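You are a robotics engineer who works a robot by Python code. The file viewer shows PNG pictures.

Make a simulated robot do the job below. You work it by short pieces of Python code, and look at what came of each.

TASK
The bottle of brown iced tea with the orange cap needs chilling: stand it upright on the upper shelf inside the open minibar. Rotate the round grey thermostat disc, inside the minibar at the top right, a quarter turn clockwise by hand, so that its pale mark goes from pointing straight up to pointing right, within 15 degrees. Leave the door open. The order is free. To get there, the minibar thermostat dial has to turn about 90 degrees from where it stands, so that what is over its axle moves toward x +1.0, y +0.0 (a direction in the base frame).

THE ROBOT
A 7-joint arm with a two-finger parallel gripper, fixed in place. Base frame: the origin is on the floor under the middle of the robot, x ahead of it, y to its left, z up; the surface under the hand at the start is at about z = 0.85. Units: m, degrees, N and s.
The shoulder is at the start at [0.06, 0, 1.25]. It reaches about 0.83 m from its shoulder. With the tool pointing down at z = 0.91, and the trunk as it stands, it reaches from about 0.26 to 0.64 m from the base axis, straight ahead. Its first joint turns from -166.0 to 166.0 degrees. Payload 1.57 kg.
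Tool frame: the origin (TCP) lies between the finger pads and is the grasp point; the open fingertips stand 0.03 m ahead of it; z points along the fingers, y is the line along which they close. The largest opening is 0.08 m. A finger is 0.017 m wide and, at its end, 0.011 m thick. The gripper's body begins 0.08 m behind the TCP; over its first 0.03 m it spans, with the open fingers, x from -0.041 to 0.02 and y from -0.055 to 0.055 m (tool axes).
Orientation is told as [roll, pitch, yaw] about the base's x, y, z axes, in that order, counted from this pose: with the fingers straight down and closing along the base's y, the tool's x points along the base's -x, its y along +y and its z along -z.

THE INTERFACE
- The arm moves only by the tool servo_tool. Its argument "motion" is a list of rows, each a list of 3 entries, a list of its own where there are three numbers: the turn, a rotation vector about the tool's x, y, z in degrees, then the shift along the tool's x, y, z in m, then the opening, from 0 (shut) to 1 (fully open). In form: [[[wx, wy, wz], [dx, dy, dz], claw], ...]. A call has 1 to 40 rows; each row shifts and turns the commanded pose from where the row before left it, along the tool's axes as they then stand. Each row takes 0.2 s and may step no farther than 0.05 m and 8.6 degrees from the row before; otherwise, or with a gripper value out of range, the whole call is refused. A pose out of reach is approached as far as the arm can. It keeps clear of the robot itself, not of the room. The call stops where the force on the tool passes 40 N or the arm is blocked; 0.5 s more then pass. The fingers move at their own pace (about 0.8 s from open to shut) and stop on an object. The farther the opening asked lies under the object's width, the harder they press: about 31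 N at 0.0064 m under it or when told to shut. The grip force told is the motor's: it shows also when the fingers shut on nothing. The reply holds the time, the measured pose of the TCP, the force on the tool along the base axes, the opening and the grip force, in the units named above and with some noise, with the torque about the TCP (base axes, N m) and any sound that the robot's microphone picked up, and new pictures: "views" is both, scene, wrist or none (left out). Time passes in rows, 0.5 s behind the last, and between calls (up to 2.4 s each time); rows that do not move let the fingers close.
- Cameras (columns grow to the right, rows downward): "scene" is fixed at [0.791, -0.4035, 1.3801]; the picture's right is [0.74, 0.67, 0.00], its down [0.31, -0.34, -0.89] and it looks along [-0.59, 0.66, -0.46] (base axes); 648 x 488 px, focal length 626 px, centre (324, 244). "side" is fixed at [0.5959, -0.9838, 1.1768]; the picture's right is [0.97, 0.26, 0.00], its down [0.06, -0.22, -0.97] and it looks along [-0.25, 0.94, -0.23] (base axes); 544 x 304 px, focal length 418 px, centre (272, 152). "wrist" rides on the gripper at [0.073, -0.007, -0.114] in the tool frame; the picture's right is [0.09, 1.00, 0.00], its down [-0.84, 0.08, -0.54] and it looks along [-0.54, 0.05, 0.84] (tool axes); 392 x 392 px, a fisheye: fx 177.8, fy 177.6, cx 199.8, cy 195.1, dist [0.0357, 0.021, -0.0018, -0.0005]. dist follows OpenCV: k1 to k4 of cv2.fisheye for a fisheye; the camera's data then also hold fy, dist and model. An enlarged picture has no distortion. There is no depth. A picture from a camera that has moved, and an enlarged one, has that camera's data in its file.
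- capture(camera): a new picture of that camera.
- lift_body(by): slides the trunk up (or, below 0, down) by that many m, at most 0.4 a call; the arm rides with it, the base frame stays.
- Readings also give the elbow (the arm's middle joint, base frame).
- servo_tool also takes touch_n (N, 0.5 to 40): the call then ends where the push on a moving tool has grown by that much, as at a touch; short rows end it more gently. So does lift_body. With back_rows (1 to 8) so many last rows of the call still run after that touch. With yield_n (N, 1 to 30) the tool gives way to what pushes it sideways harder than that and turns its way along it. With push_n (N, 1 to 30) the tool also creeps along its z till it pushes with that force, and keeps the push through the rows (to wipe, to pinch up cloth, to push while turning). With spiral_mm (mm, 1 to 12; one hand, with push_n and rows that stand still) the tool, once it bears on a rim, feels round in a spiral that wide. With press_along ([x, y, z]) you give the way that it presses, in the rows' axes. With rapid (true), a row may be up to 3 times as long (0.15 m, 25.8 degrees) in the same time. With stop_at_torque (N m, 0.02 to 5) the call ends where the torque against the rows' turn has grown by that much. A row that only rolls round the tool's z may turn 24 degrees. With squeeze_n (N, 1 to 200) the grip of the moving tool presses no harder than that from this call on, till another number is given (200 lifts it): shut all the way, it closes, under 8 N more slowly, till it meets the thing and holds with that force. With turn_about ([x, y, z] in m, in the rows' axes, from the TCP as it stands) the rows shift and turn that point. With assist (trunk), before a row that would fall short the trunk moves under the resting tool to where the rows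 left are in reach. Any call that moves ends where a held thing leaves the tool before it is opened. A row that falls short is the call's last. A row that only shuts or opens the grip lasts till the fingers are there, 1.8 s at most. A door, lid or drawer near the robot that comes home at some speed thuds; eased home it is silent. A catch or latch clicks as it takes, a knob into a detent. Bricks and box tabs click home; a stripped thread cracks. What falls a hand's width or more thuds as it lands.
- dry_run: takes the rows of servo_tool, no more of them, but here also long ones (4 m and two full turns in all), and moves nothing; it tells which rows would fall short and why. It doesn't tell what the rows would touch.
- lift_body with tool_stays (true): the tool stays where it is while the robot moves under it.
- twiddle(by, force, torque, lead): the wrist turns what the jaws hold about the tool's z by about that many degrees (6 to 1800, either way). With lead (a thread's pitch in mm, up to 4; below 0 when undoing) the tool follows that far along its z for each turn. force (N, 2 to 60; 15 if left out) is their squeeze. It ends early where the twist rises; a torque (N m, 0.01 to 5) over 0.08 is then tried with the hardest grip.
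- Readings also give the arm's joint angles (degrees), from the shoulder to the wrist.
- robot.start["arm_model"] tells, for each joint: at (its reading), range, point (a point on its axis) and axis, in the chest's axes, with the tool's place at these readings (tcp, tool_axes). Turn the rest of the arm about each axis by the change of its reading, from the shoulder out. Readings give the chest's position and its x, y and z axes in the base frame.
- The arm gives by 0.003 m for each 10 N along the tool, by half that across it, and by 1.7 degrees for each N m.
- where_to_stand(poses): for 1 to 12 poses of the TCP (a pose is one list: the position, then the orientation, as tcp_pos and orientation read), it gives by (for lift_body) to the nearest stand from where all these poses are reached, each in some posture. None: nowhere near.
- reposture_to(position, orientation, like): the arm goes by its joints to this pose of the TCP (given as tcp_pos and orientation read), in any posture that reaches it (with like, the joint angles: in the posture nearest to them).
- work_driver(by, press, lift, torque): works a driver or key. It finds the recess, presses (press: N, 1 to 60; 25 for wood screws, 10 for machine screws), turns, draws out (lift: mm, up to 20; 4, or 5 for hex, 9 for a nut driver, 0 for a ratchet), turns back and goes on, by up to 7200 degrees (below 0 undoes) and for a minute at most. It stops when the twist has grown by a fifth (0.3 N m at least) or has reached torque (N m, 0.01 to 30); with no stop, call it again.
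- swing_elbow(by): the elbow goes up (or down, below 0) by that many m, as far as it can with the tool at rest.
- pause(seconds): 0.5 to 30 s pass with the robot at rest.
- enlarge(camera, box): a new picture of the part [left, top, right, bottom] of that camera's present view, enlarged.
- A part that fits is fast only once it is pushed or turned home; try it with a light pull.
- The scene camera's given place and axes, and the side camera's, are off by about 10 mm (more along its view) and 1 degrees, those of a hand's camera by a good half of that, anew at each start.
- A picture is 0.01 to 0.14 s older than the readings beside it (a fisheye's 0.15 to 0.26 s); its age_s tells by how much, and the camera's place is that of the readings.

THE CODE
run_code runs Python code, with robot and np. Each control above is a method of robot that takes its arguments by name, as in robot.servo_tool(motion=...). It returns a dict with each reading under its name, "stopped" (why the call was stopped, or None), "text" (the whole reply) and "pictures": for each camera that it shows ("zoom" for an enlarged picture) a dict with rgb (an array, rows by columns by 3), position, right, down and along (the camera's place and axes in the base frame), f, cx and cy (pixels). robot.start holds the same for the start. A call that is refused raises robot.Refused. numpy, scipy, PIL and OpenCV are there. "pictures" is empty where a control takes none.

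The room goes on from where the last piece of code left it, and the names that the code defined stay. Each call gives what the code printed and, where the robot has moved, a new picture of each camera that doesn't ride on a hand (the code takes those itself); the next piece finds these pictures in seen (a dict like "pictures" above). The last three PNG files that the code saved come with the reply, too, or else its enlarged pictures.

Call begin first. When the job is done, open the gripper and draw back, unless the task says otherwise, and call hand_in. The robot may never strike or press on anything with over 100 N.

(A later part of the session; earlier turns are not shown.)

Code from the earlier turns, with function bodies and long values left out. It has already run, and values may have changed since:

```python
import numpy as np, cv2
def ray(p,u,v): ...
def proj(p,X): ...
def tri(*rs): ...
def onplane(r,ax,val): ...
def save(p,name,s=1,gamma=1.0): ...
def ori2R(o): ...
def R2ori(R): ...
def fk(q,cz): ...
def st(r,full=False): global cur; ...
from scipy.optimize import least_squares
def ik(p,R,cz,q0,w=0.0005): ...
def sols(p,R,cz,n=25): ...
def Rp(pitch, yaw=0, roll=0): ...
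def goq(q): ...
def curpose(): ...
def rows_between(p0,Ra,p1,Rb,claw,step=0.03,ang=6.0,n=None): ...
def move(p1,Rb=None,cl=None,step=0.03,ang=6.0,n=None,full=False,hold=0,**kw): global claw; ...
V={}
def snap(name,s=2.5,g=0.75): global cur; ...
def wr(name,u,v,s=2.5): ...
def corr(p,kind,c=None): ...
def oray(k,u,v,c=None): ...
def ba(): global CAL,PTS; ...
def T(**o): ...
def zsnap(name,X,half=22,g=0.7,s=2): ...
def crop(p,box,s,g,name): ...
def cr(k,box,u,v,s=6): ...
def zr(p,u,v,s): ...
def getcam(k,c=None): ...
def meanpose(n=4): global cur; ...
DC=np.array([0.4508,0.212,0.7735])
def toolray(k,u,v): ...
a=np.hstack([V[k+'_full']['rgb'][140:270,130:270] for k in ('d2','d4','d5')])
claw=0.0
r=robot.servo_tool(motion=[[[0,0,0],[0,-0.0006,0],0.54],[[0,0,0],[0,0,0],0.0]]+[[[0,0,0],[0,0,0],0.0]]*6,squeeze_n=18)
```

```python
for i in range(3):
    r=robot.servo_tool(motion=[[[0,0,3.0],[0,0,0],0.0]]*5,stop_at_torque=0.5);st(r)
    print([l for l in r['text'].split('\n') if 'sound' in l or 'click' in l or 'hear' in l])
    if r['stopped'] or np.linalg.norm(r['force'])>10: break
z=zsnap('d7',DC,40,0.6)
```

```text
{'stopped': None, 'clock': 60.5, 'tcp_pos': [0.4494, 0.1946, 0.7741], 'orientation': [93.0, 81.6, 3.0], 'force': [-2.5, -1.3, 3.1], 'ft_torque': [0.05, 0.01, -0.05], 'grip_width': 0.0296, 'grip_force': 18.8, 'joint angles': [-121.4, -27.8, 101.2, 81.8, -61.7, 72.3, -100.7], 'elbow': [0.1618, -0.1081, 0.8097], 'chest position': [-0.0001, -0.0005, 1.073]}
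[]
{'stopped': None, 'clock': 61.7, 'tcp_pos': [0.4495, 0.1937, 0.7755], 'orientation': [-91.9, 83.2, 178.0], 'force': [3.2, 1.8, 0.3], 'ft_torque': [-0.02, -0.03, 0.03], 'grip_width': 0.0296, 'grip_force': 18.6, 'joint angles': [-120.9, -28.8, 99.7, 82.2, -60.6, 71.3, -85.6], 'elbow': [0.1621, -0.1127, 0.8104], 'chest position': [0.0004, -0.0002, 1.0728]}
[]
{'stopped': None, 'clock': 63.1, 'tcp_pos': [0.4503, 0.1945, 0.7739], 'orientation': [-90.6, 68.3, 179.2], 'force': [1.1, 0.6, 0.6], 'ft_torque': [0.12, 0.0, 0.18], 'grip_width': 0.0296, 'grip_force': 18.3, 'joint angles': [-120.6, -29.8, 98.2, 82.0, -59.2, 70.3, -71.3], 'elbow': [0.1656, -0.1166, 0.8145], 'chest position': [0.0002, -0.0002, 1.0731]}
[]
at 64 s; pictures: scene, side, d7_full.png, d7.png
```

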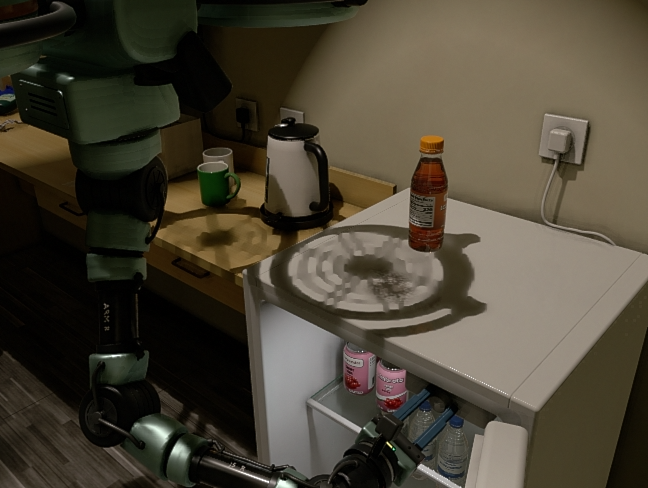

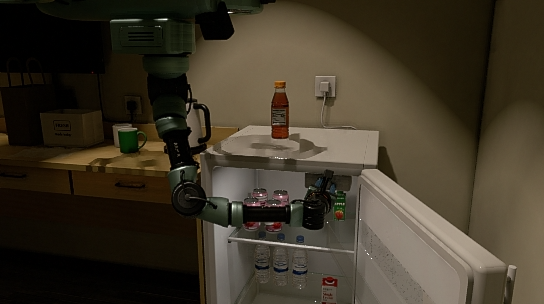

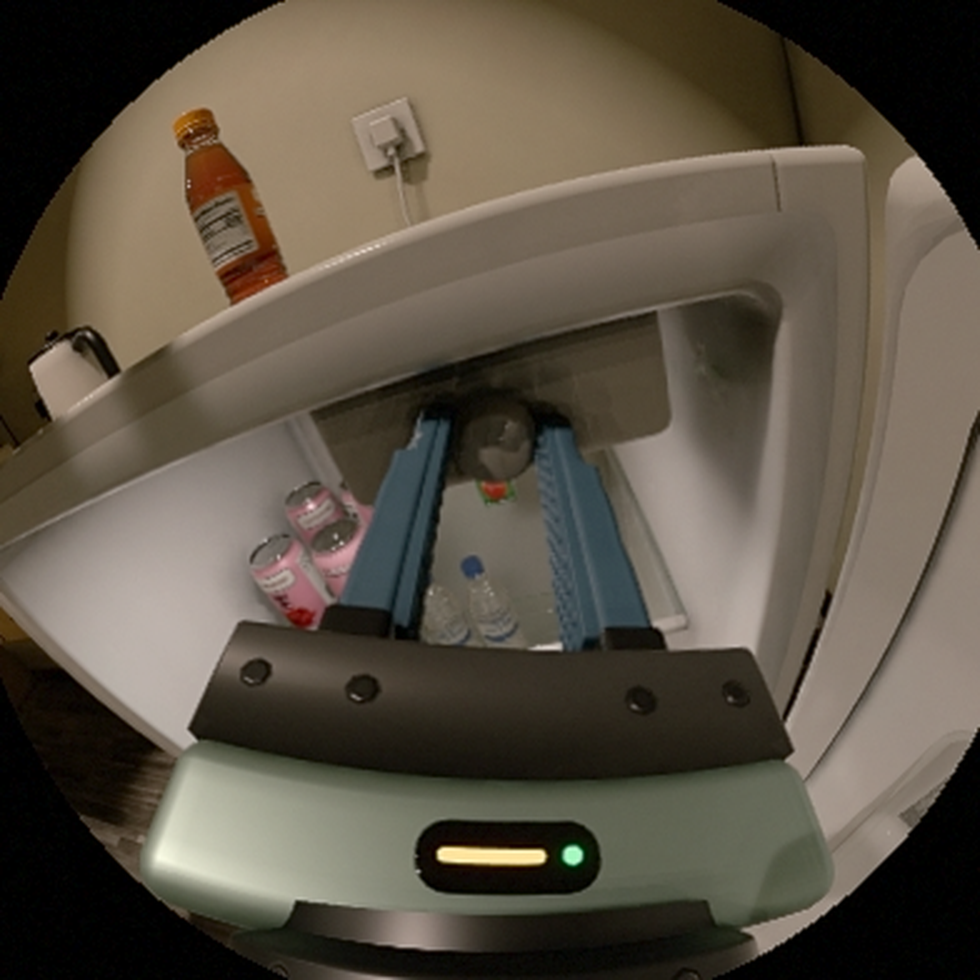

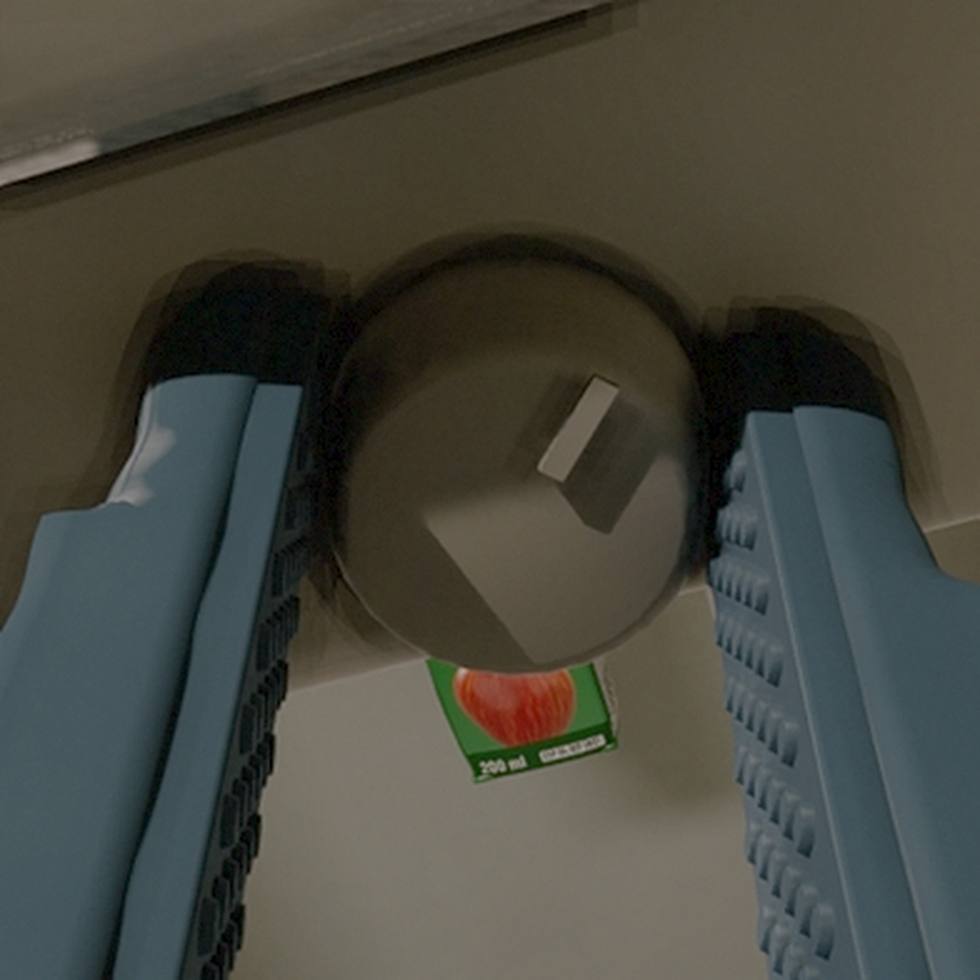

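```python
claw=0.54
r=robot.servo_tool(motion=[[[0,0,0],[0,0,0],claw]]*4);st(r)
r=robot.servo_tool(motion=[[[0,0,-4.5],[0,0,0],claw]]*10+[[[0,0,0],[0,0,0],claw]]*2);st(r)
z=zsnap('d8',DC,40,0.6)
def markang(k,a,b,y=0.210):
    A=onplane(oray(k,*a),1,y);B=onplane(oray(k,*b),1,y);d=B-A
    return np.degrees(np.arctan2(d[0],d[2])).round(1),A,B
print(markang('d6',(525,476),(579,383)),markang('d7',(551,475),(607,381)))
```

```text
{'stopped': None, 'clock': 64.7, 'tcp_pos': [0.4497, 0.1941, 0.7738], 'orientation': [-90.6, 68.3, 179.2], 'force': [0.7, -0.2, 1.0], 'ft_torque': [-0.04, 0.03, -0.01], 'grip_width': 0.0438, 'grip_force': 0.2, 'joint angles': [-120.3, -29.7, 98.1, 82.2, -59.3, 70.4, -71.3], 'elbow': [0.164, -0.1171, 0.814], 'chest position': [0.0002, -0.0003, 1.0731]}
{'stopped': None, 'clock': 67.2, 'tcp_pos': [0.4491, 0.1948, 0.7723], 'orientation': [89.9, 67.0, 0.0], 'force': [-0.2, 0.8, -0.2], 'ft_torque': [-0.04, 0.0, 0.03], 'grip_width': 0.0438, 'grip_force': 0.1, 'joint angles': [-121.9, -26.8, 102.8, 81.9, -63.4, 73.1, -114.7], 'elbow': [0.1614, -0.1033, 0.8067], 'chest position': [0.0017, -0.0002, 1.0739]}
(np.float64(-0.8), array([0.451, 0.21 , 0.778]), array([0.4509, 0.21  , 0.7863])) (np.float64(44.5), array([0.4558, 0.21  , 0.7764]), array([0.4617, 0.21  , 0.7823]))
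at 68 s; pictures: scene, side, d8_full.png, d8.png
```

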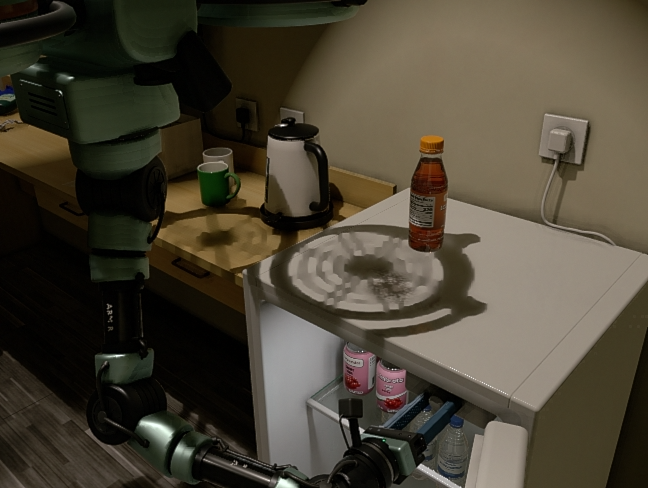

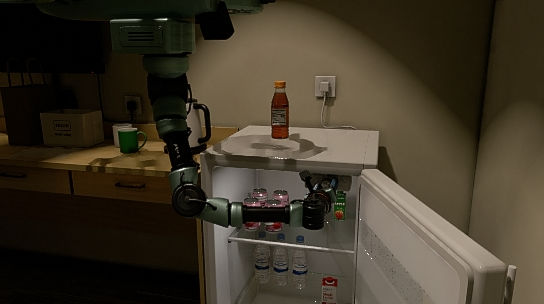

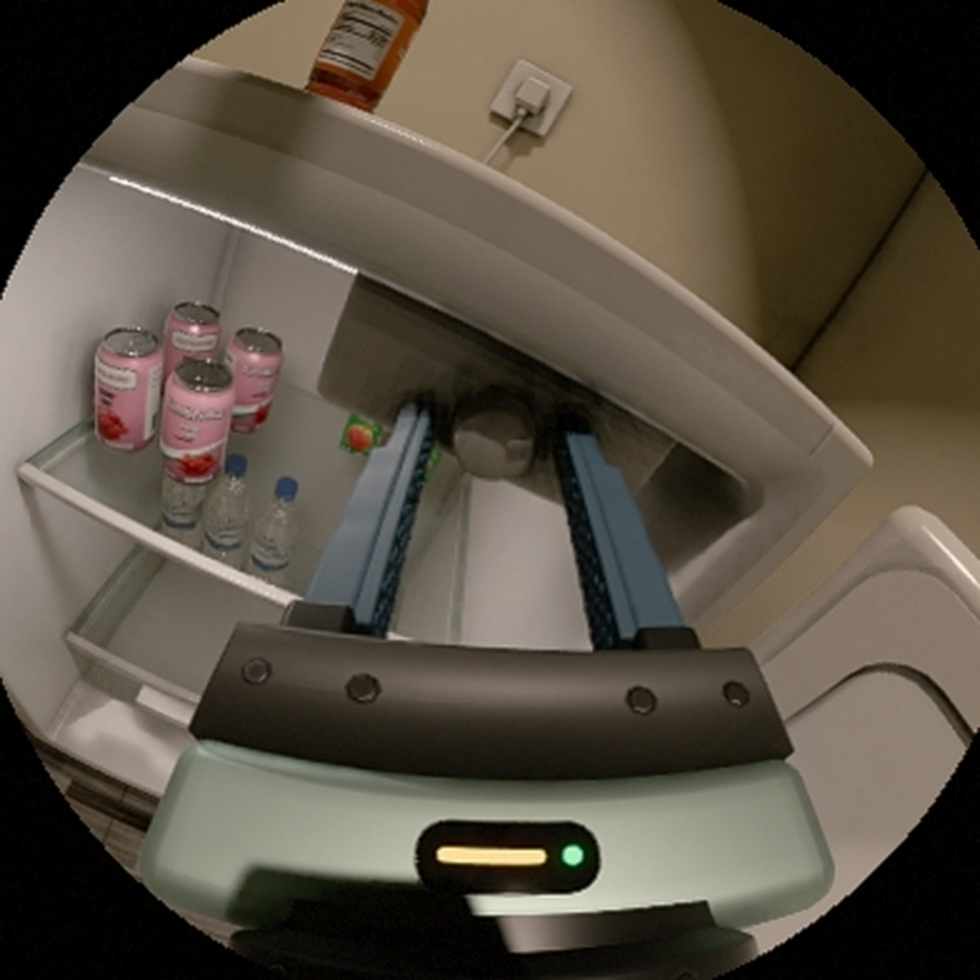

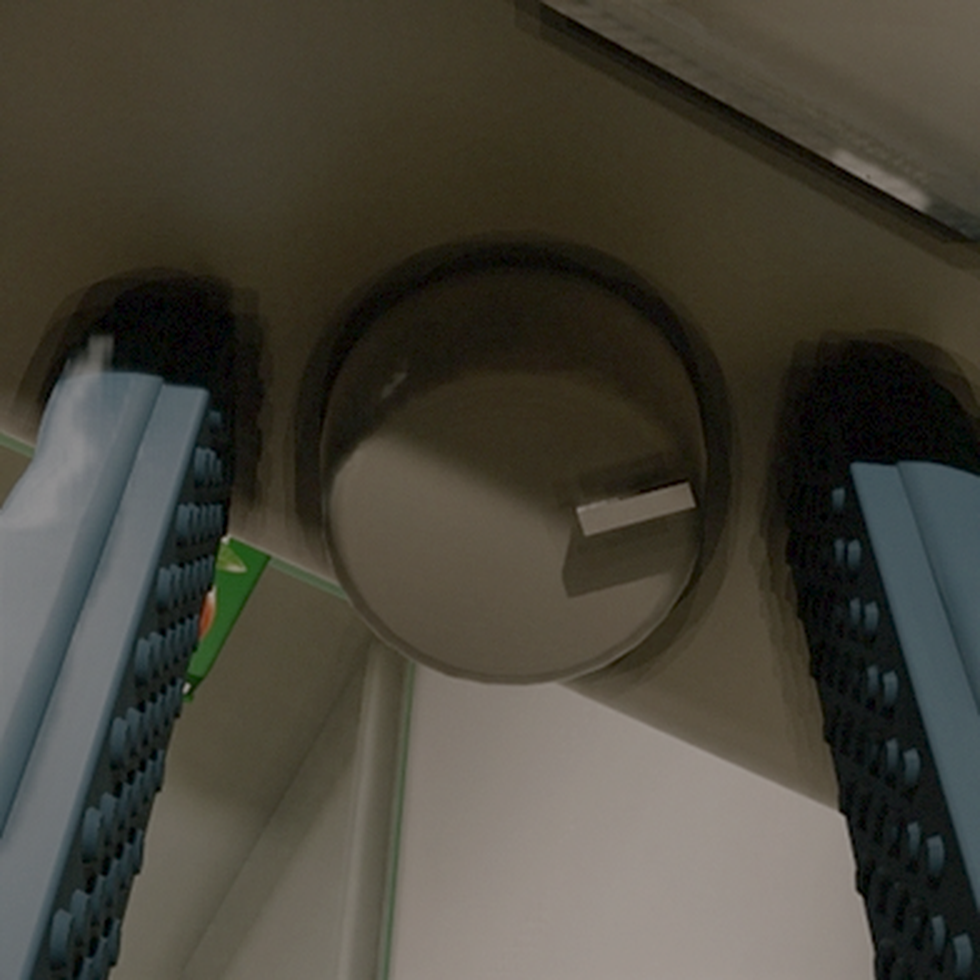

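```python
print(markang('d8',(581,522),(692,494)))
r=robot.servo_tool(motion=[[[0,0,0],[0.0005,0,-0.0003],0.54],[[0,0,0],[0,0,0],0.0]]+[[[0,0,0],[0,0,0],0.0]]*5,squeeze_n=18);st(r)
ok=abs(r['grip_width']-0.0296)<0.002
if ok:
    for i in range(3):
        r=robot.servo_tool(motion=[[[0,0,3.04],[0,0,0],0.0]]*5,stop_at_torque=0.5);st(r)
        if r['stopped'] or np.linalg.norm(r['force'])>10: ok=False;break
if ok:
    claw=0.54
    r=robot.servo_tool(motion=[[[0,0,0],[0,0,0],claw]]*4+[[[0,0,0],[0,0,-0.008],claw]]*5);st(r)
    r=move([0.45,0.14,0.776],Rp(0),step=0.01,hold=1)
z=zsnap('d9',DC,35,0.6)
```

```text
(np.float64(46.0), array([0.456 , 0.21  , 0.7768]), array([0.462 , 0.21  , 0.7825]))
{'stopped': None, 'clock': 70.0, 'tcp_pos': [0.4486, 0.1948, 0.7728], 'orientation': [89.5, 67.2, -0.4], 'force': [-1.5, 0.7, 0.5], 'ft_torque': [-0.06, 0.0, -0.04], 'grip_width': 0.03, 'grip_force': 18.5, 'joint angles': [-121.6, -26.9, 102.5, 82.3, -63.6, 73.1, -114.3], 'elbow': [0.1573, -0.1052, 0.8072], 'chest position': [0.0019, -0.0001, 1.0739]}
{'stopped': None, 'clock': 71.4, 'tcp_pos': [0.4497, 0.1951, 0.7744], 'orientation': [87.0, 82.5, -2.9], 'force': [0.7, 1.6, -2.6], 'ft_torque': [-0.19, 0.0, -0.2], 'grip_width': 0.03, 'grip_force': 18.5, 'joint angles': [-121.1, -27.9, 101.1, 82.7, -62.6, 72.2, -98.9], 'elbow': [0.1607, -0.1087, 0.8087], 'chest position': [0.001, -0.0008, 1.0725]}
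{'stopped': None, 'clock': 72.6, 'tcp_pos': [0.4502, 0.1951, 0.7745], 'orientation': [-86.4, 82.8, -176.4], 'force': [1.3, 1.4, -3.5], 'ft_torque': [-0.27, 0.02, 0.09], 'grip_width': 0.03, 'grip_force': 18.2, 'joint angles': [-121.1, -28.7, 100.2, 82.4, -61.7, 71.6, -84.5], 'elbow': [0.1639, -0.1152, 0.8124], 'chest position': [0.0012, 0.0001, 1.073]}
{'stopped': None, 'clock': 74.0, 'tcp_pos': [0.4508, 0.1938, 0.7742], 'orientation': [-89.3, 67.2, -179.3], 'force': [1.8, 0.7, -3.2], 'ft_torque': [-0.26, -0.04, 0.01], 'grip_width': 0.03, 'grip_force': 17.8, 'joint angles': [-120.7, -30.6, 97.6, 82.2, -58.9, 70.0, -70.2], 'elbow': [0.1639, -0.1174, 0.8185], 'chest position': [0.0012, 0.0001, 1.073]}
{'stopped': None, 'clock': 77.4, 'tcp_pos': [0.4489, 0.1529, 0.774], 'orientation': [-90.0, 67.5, -179.8], 'force': [0.6, 0.4, -0.3], 'ft_torque': [0.01, 0.05, -0.01], 'grip_width': 0.0425, 'grip_force': 0.0, 'joint angles': [-116.2, -32.4, 97.2, 80.6, -56.7, 75.0, -71.8], 'elbow': [0.1576, -0.1333, 0.8219], 'chest position': [-0.0018, 0.0, 1.0735]}
{'stopped': None, 'clock': 78.5, 'tcp_pos': [0.4501, 0.14, 0.7758], 'orientation': [113.4, 89.8, 23.0], 'force': [-0.3, 0.2, -0.6], 'ft_torque': [0.01, -0.01, 0.0], 'grip_width': 0.0425, 'grip_force': 0.0, 'joint angles': [-115.1, -30.5, 100.3, 80.4, -59.2, 78.1, -93.4], 'elbow': [0.154, -0.1258, 0.8195], 'chest position': [-0.0018, 0.0, 1.074]}
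  >> ["joints allow a turn about the tool's z of: [300.0, -80.0]"]
at 79 s; pictures: scene, side, d9_full.png, d9.png
```

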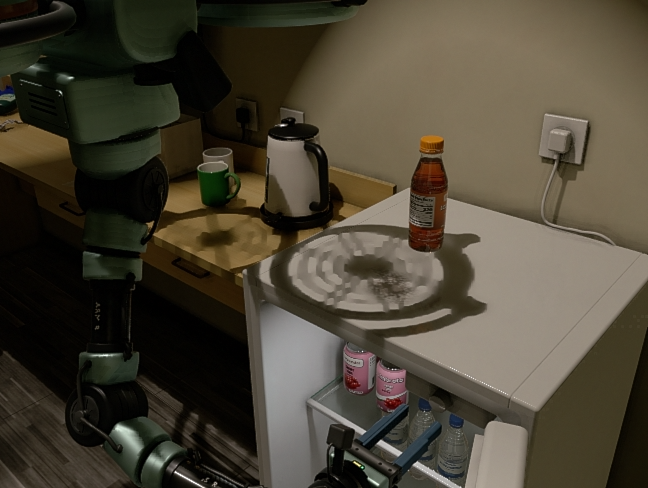

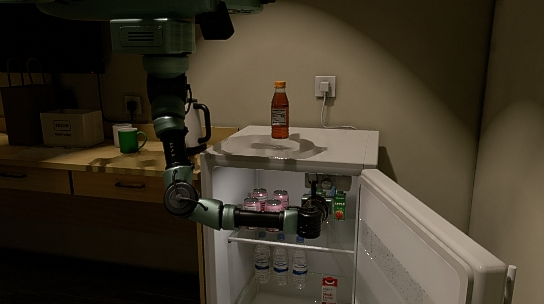

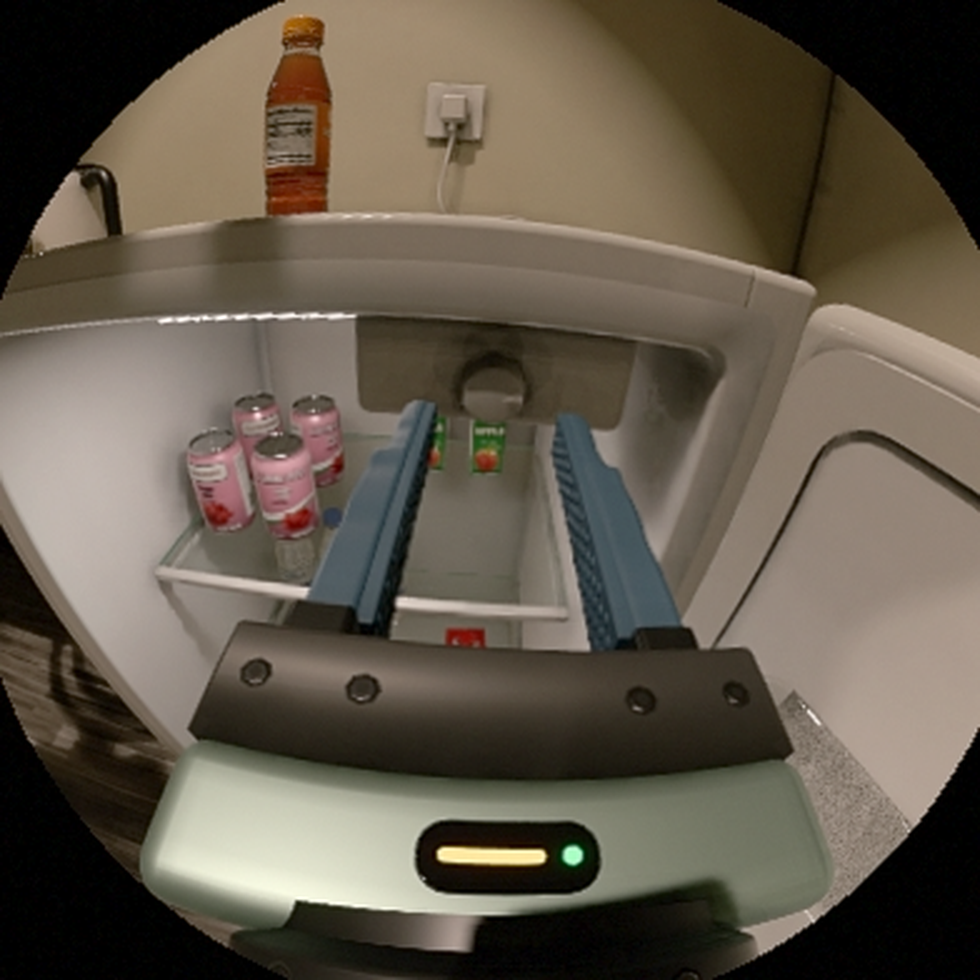

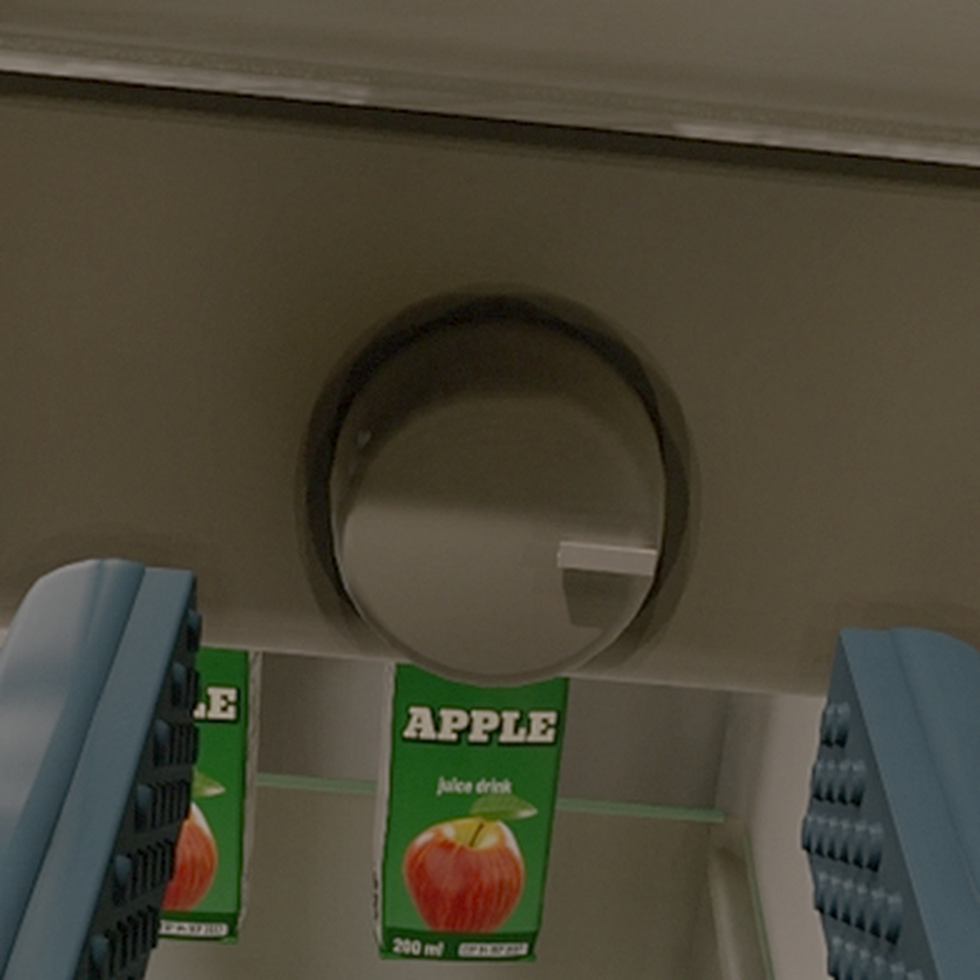

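```python
print(markang('d9',(559,554),(655,562)))
r=move([0.33,0.10,0.785],Rp(0),cl=1.0,step=0.02)
st(robot.lift_body(by=0.2))
r=move([0.24,0.25,0.97],Rp(0),step=0.025)
r=move([0.24,0.38,0.945],Rp(0),step=0.02,hold=1)
snap('b1')
```

```text
(np.float64(89.8), array([0.4564, 0.21  , 0.7722]), array([0.4646, 0.21  , 0.7722]))
{'stopped': None, 'clock': 80.8, 'tcp_pos': [0.3295, 0.1016, 0.7851], 'orientation': [-37.8, 89.7, -128.1], 'force': [-0.9, 0.5, -0.5], 'ft_torque': [-0.01, -0.02, 0.03], 'grip_width': 0.0797, 'grip_force': 0.0, 'joint angles': [-64.6, -28.6, 64.7, 105.2, -64.7, 85.9, -87.9], 'elbow': [0.0273, -0.1316, 0.805], 'chest position': [-0.0018, 0.0, 1.0739]}
  >> ["joints allow a turn about the tool's z of: [290.0, -90.0]"]
{'stopped': None, 'clock': 83.8, 'tcp_pos': [0.3303, 0.1002, 0.9854], 'orientation': [-41.5, 89.7, -131.7], 'force': [1.2, -0.2, 0.1], 'ft_torque': [0.01, 0.0, 0.01], 'grip_width': 0.0797, 'grip_force': 0.0, 'joint angles': [-64.8, -28.3, 65.1, 105.3, -64.9, 86.2, -87.5], 'elbow': [0.0278, -0.1274, 0.9998], 'chest position': [-0.0001, 0.0003, 1.2712]}
{'stopped': None, 'clock': 85.8, 'tcp_pos': [0.2412, 0.2499, 0.9709], 'orientation': [-59.5, 89.8, -149.2], 'force': [0.1, 0.1, -0.5], 'ft_torque': [-0.04, 0.0, 0.02], 'grip_width': 0.0797, 'grip_force': 0.0, 'joint angles': [-55.0, -34.7, 26.2, 120.1, -74.5, 57.8, -91.7], 'elbow': [-0.0139, -0.1282, 1.01], 'chest position': [-0.0002, 0.0002, 1.2713]}
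  >> ["joints allow a turn about the tool's z of: [340.0, -80.0]"]
{'stopped': None, 'clock': 87.6, 'tcp_pos': [0.2394, 0.3822, 0.9458], 'orientation': [-144.5, 89.9, 125.5], 'force': [-0.6, -0.2, 0.2], 'ft_torque': [0.03, 0.0, 0.04], 'grip_width': 0.0797, 'grip_force': 0.2, 'joint angles': [-60.6, -18.4, 14.2, 107.4, -84.9, 42.9, -90.7], 'elbow': [0.0338, -0.0646, 0.9782], 'chest position': [-0.0001, 0.0004, 1.2713]}
  >> ["joints allow a turn about the tool's z of: [260.0, -80.0]"]
at 88 s; pictures: scene, side, b1.png
```

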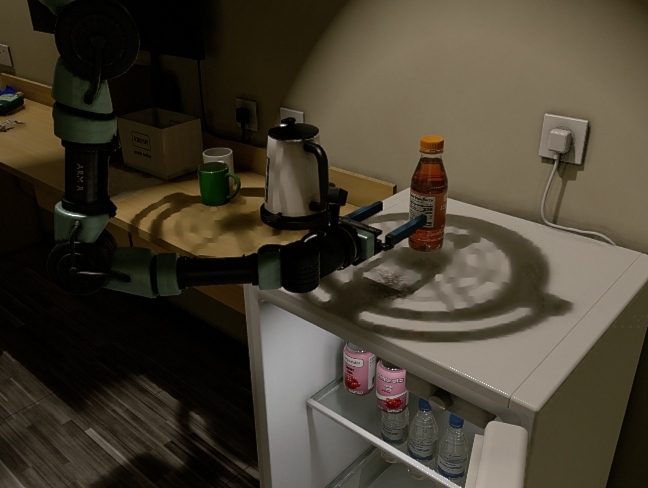

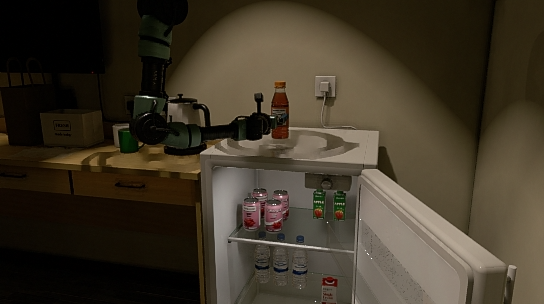

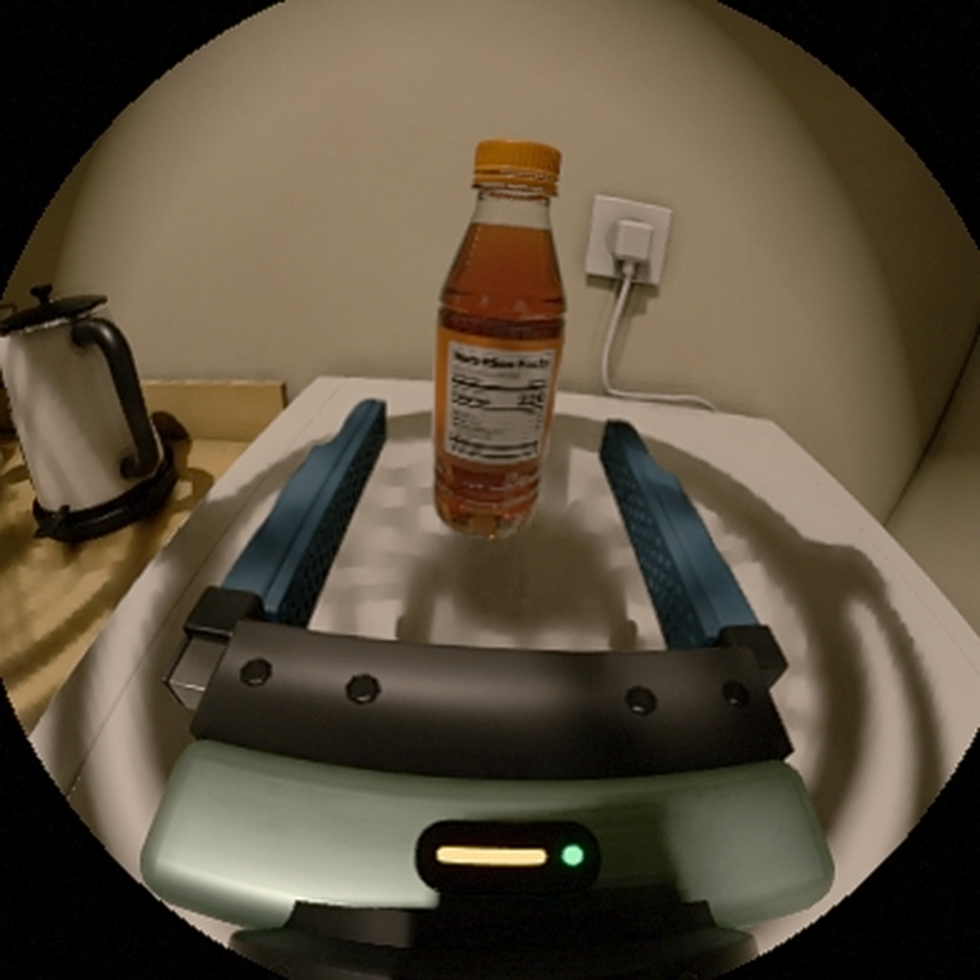

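```python
print('cap',T(b1=(518,146),v1=(457,287),v2=(485,192),v3=(473,157),v0=(727,283),v00=(633,243),d1=(313,21),S=(432,139),D=(280,82)))
for L,Rr in (((436,350),(563,362)),((433,420),(552,430)),((434,490),(539,497))):
    A=onplane(oray('b1',*L),1,0.488);B=onplane(oray('b1',*Rr),1,0.488);print(A,B,(A+B)/2,B[0]-A[0])
print('front bottom',onplane(oray('b1',484,539),2,0.85))
```

```text
cap (array([0.2583, 0.5026, 1.0182]), [0.0449, 0.0394, 0.0417, 0.0395, 0.0288, 0.0201, 0.2871, 0.0428, 0.0423])
[0.2074 0.488  0.9531] [0.2739 0.488  0.9524] [0.2406 0.488  0.9527] 0.06648620050615442
[0.2068 0.488  0.9127] [0.2737 0.488  0.9123] [0.2403 0.488  0.9125] 0.06689026860547356
[0.208  0.488  0.8658] [0.2726 0.488  0.8663] [0.2403 0.488  0.8661] 0.06454683283759327
front bottom [0.2404 0.4639 0.85  ]
at 88 s; pictures: none, as the robot has not moved
```

```python
X,e=T(b1=(518,146),v1=(457,287),v2=(485,192),v3=(473,157),v0=(727,283),v00=(633,243),d1_full=(313,21),S=(432,139),D=(280,82));print(X,e)
r=move([0.2404,0.42,0.943],Rp(0),step=0.02,hold=1)
r=move([0.2404,0.490,0.943],Rp(0),step=0.005,touch_n=2.5)
snap('b2')
zs=robot.enlarge(camera='scene',box=[330,120,490,270])['pictures']['zoom'];save(zs,'a.png',1.3,0.7)
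```

```text
[0.2403 0.4907 1.0565] [0.0014, 0.0012, 0.0006, 0.0028, 0.0014, 0.0011, 0.0022, 0.0006, 0.0011]
{'stopped': None, 'clock': 89.1, 'tcp_pos': [0.2396, 0.4197, 0.9428], 'orientation': [-128.3, 89.7, 141.6], 'force': [0.3, -0.3, -0.2], 'ft_torque': [0.02, -0.02, 0.02], 'grip_width': 0.0797, 'grip_force': 0.0, 'joint angles': [-62.0, -12.8, 11.8, 102.9, -87.7, 39.5, -89.4], 'elbow': [0.0469, -0.0342, 0.9738], 'chest position': [-0.0001, 0.0002, 1.2713]}
  >> ["joints allow a turn about the tool's z of: [260.0, -80.0]"]
{'stopped': None, 'clock': 92.6, 'tcp_pos': [0.2402, 0.491, 0.9425], 'orientation': [107.4, 89.7, 17.3], 'force': [-1.1, 0.0, -0.4], 'ft_torque': [0.01, 0.03, 0.03], 'grip_width': 0.0797, 'grip_force': 0.1, 'joint angles': [-64.0, -1.8, 8.1, 92.4, -90.5, 34.1, -89.4], 'elbow': [0.0748, 0.017, 0.9712], 'chest position': [-0.0001, 0.0002, 1.2713]}
  >> ["joints allow a turn about the tool's z of: [260.0, -80.0]"]
at 93 s; pictures: scene, side, b2.png, a.png
```

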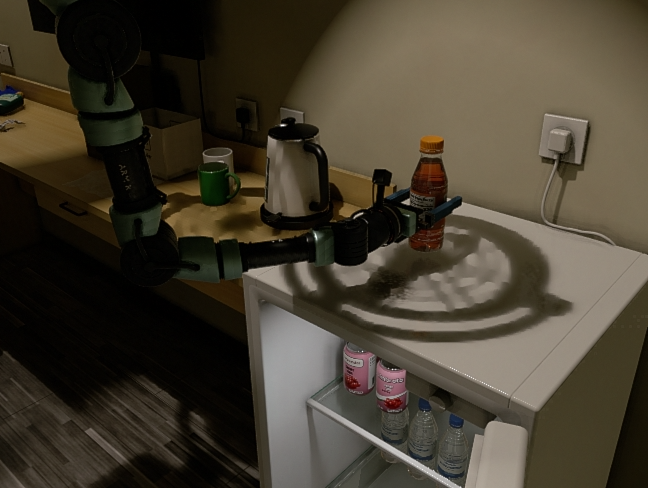

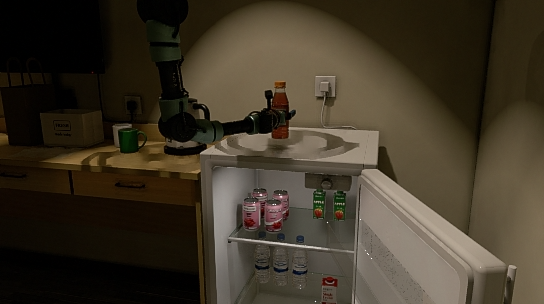

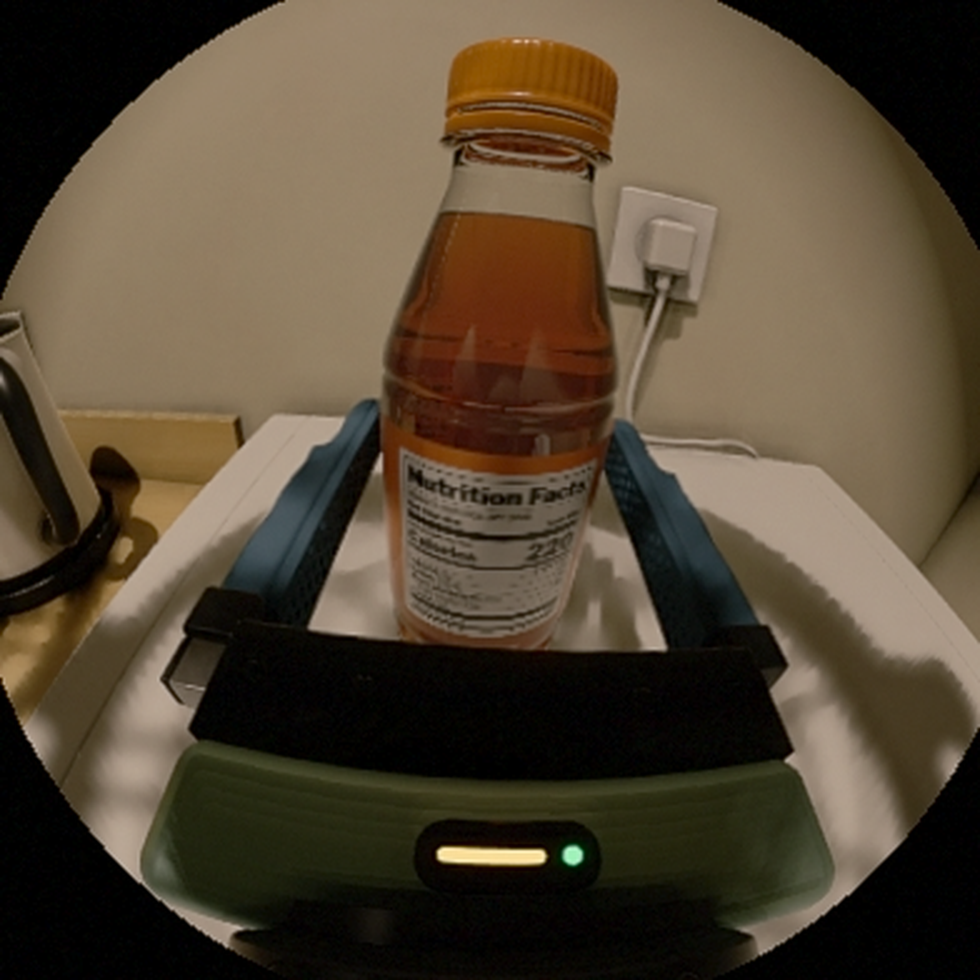

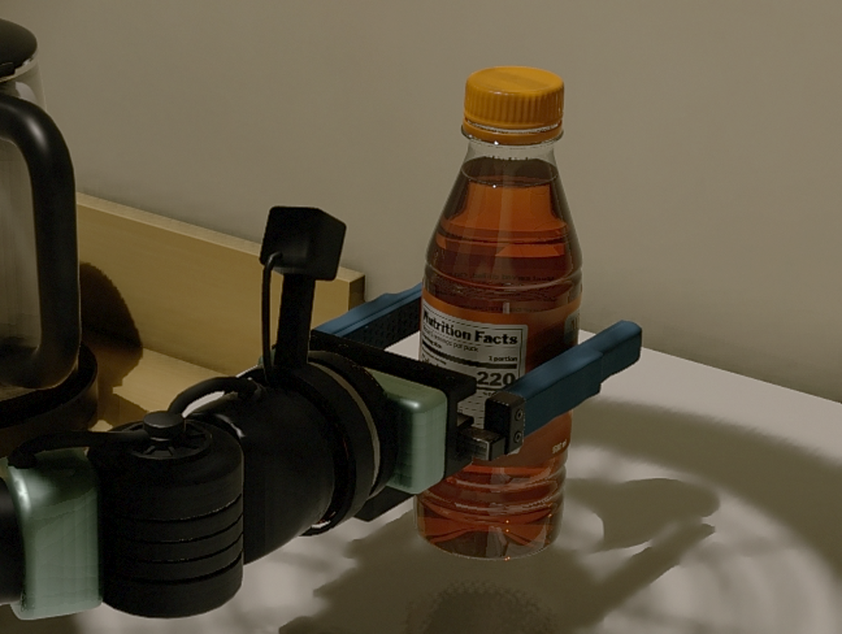

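```python
claw=0.0
r=robot.servo_tool(motion=[[[0,0,0],[0,0,0],0.0]]*5,squeeze_n=27);st(r)
GZ=r['tcp_pos'][2]
if 0.058<r['grip_width']<0.07:
    r=robot.servo_tool(motion=[[[0,0,0],[0.005,0,0],0.0]]*7+[[[0,0,0],[0,0,0],0.0]]*4);st(r,True)
snap('b3')
zs=robot.enlarge(camera='scene',box=[330,100,490,270])['pictures']['zoom'];save(zs,'a.png',1.3,0.7)
```

```text
{'stopped': None, 'clock': 94.6, 'tcp_pos': [0.2406, 0.4912, 0.9426], 'orientation': [104.4, 89.7, 14.5], 'force': [-0.9, -0.2, 0.5], 'ft_torque': [-0.01, 0.04, -0.04], 'grip_width': 0.0656, 'grip_force': 24.4, 'joint angles': [-63.9, -1.6, 8.2, 92.3, -90.6, 34.4, -89.3], 'elbow': [0.0748, 0.017, 0.9712], 'chest position': [-0.0003, 0.0003, 1.2713]}
{'stopped': None, 'clock': 96.9, 'tcp_pos': [0.2419, 0.4906, 0.9805], 'orientation': [96.9, 89.7, 7.1], 'force': [-0.3, 0.2, -4.4], 'ft_torque': [-0.01, 0.02, -0.01], 'grip_width': 0.0656, 'grip_force': 24.1, 'joint angles': [-63.6, -2.0, 7.9, 99.5, -100.4, 35.1, -77.3], 'elbow': [0.0742, 0.0166, 0.9691], 'chest position': [0.0001, 0.0007, 1.2713]}
clock: 96.9
tcp_pos: [0.2419, 0.4906, 0.9805]
orientation: [96.9, 89.7, 7.1]
force: [-0.3, 0.2, -4.4]
mean force: [-0.01, -0.06, -4.93]
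ft_torque: [-0.01, 0.02, -0.01]
grip_width: 0.0656
grip_force: 24.1
joint angles: [-63.6, -2.0, 7.9, 99.5, -100.4, 35.1, -77.3]
elbow: [0.0742, 0.0166, 0.9691]
joints allow a turn about the tool's z of: [250.0, -90.0]
trunk travel left (down, up): [-0.648, 0.342]
chest position: [0.0001, 0.0007, 1.2713]
chest axes: [[1.0, 0.0, -0.0002], [0.0, 1.0, -0.0004], [0.0002, 0.0004, 1.0]]
at 97 s; pictures: scene, side, b3.png, a.png
```

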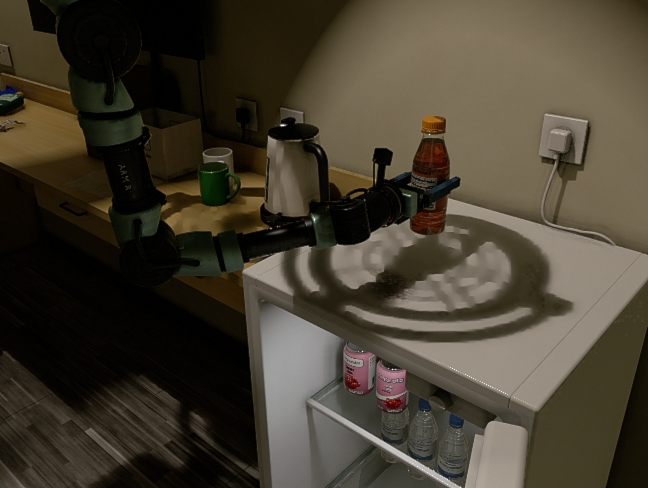

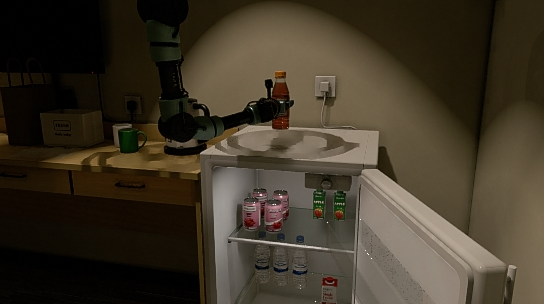

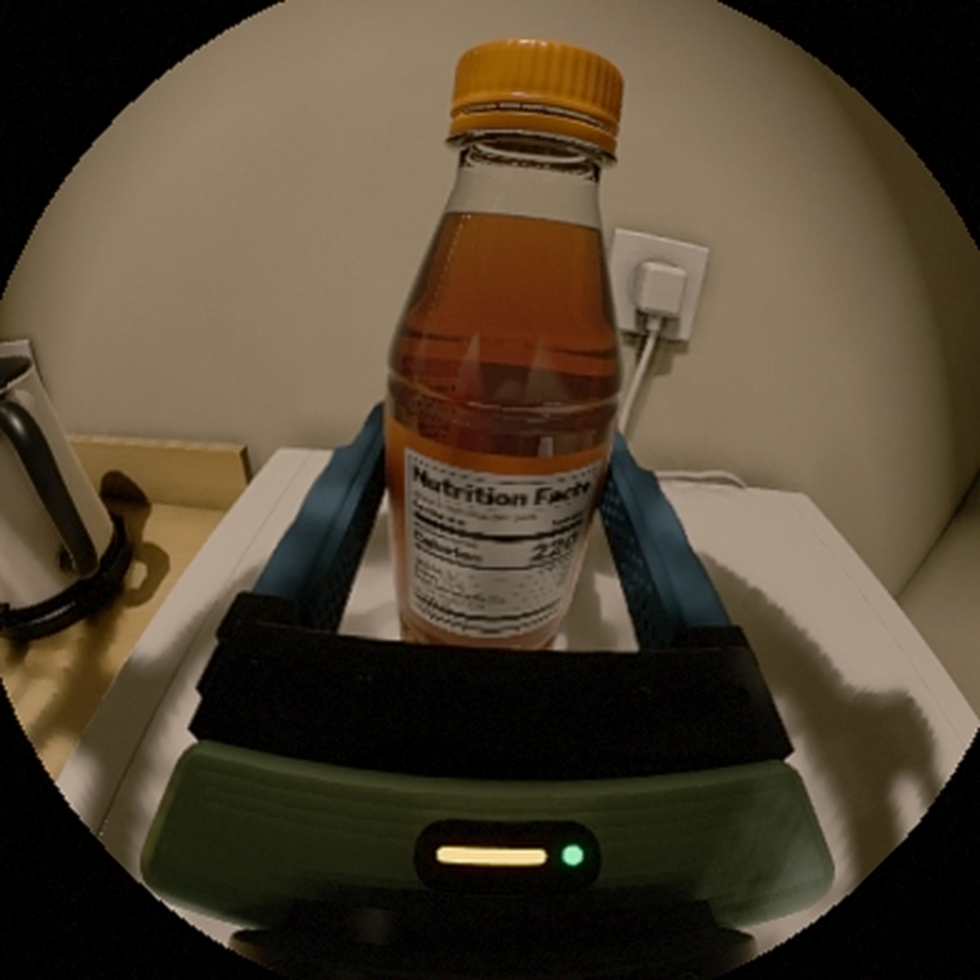

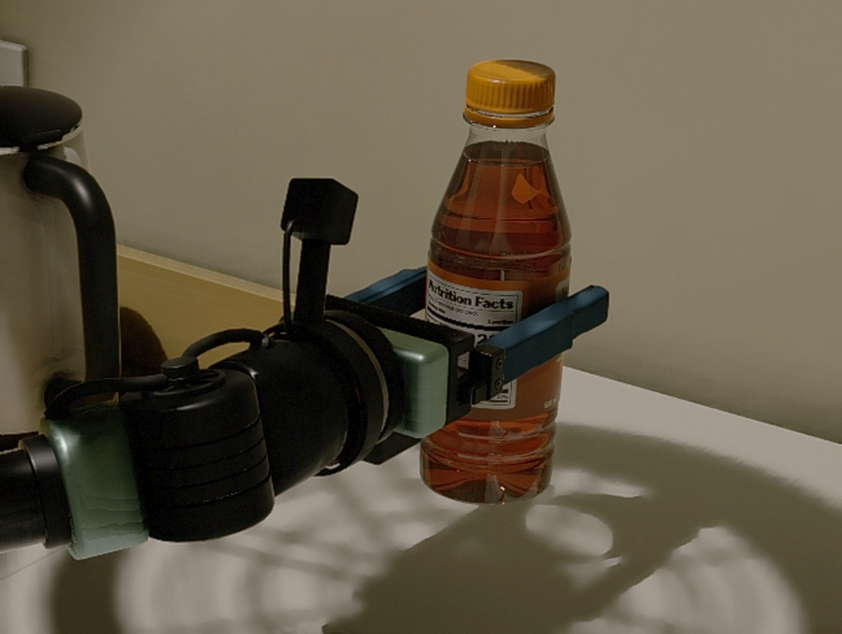

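```python
r=move([0.335,0.11,0.98],Rp(0),step=0.018,hold=1)
if not r['stopped'] and r['grip_width']>0.06:
    st(robot.lift_body(by=-0.27))
    r=move([0.335,0.12,0.628],Rp(0),step=0.015,hold=3)
snap('b4')
zs=robot.enlarge(camera='side',box=[200,150,400,290])['pictures']['zoom'];save(zs,'a.png',2,0.7)
```

```text
{'stopped': None, 'clock': 102.4, 'tcp_pos': [0.3353, 0.1088, 0.9766], 'orientation': [100.8, 89.7, 10.9], 'force': [-0.6, -0.3, -5.4], 'ft_torque': [0.0, 0.01, 0.02], 'grip_width': 0.0656, 'grip_force': 24.7, 'joint angles': [-51.6, -16.3, 60.9, 103.2, -75.0, 97.2, -85.3], 'elbow': [0.0371, -0.071, 0.9794], 'chest position': [-0.0003, -0.0002, 1.2735]}
  >> ["joints allow a turn about the tool's z of: [290.0, -80.0]"]
{'stopped': None, 'clock': 106.2, 'tcp_pos': [0.3337, 0.109, 0.7074], 'orientation': [104.0, 89.6, 14.1], 'force': [-0.7, 0.5, -5.1], 'ft_torque': [0.01, 0.03, -0.01], 'grip_width': 0.0656, 'grip_force': 24.7, 'joint angles': [-51.5, -16.2, 60.9, 103.1, -75.1, 97.3, -85.4], 'elbow': [0.0375, -0.0698, 0.7115], 'chest position': [-0.0003, -0.0005, 1.0036]}
{'stopped': None, 'clock': 108.0, 'tcp_pos': [0.3362, 0.119, 0.6291], 'orientation': [-9.3, 89.8, -99.3], 'force': [0.2, 0.1, -6.4], 'ft_torque': [-0.01, 0.02, -0.01], 'grip_width': 0.0656, 'grip_force': 25.0, 'joint angles': [-53.6, -13.3, 60.3, 86.9, -79.8, 98.0, -99.7], 'elbow': [0.0485, -0.0573, 0.7082], 'chest position': [-0.0003, -0.0005, 1.0036]}
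  >> ['mean force: [0.03, 0.02, -5.52]', "joints allow a turn about the tool's z of: [320.0, -70.0]"]
at 109 s; pictures: scene, side, b4.png, a.png
```

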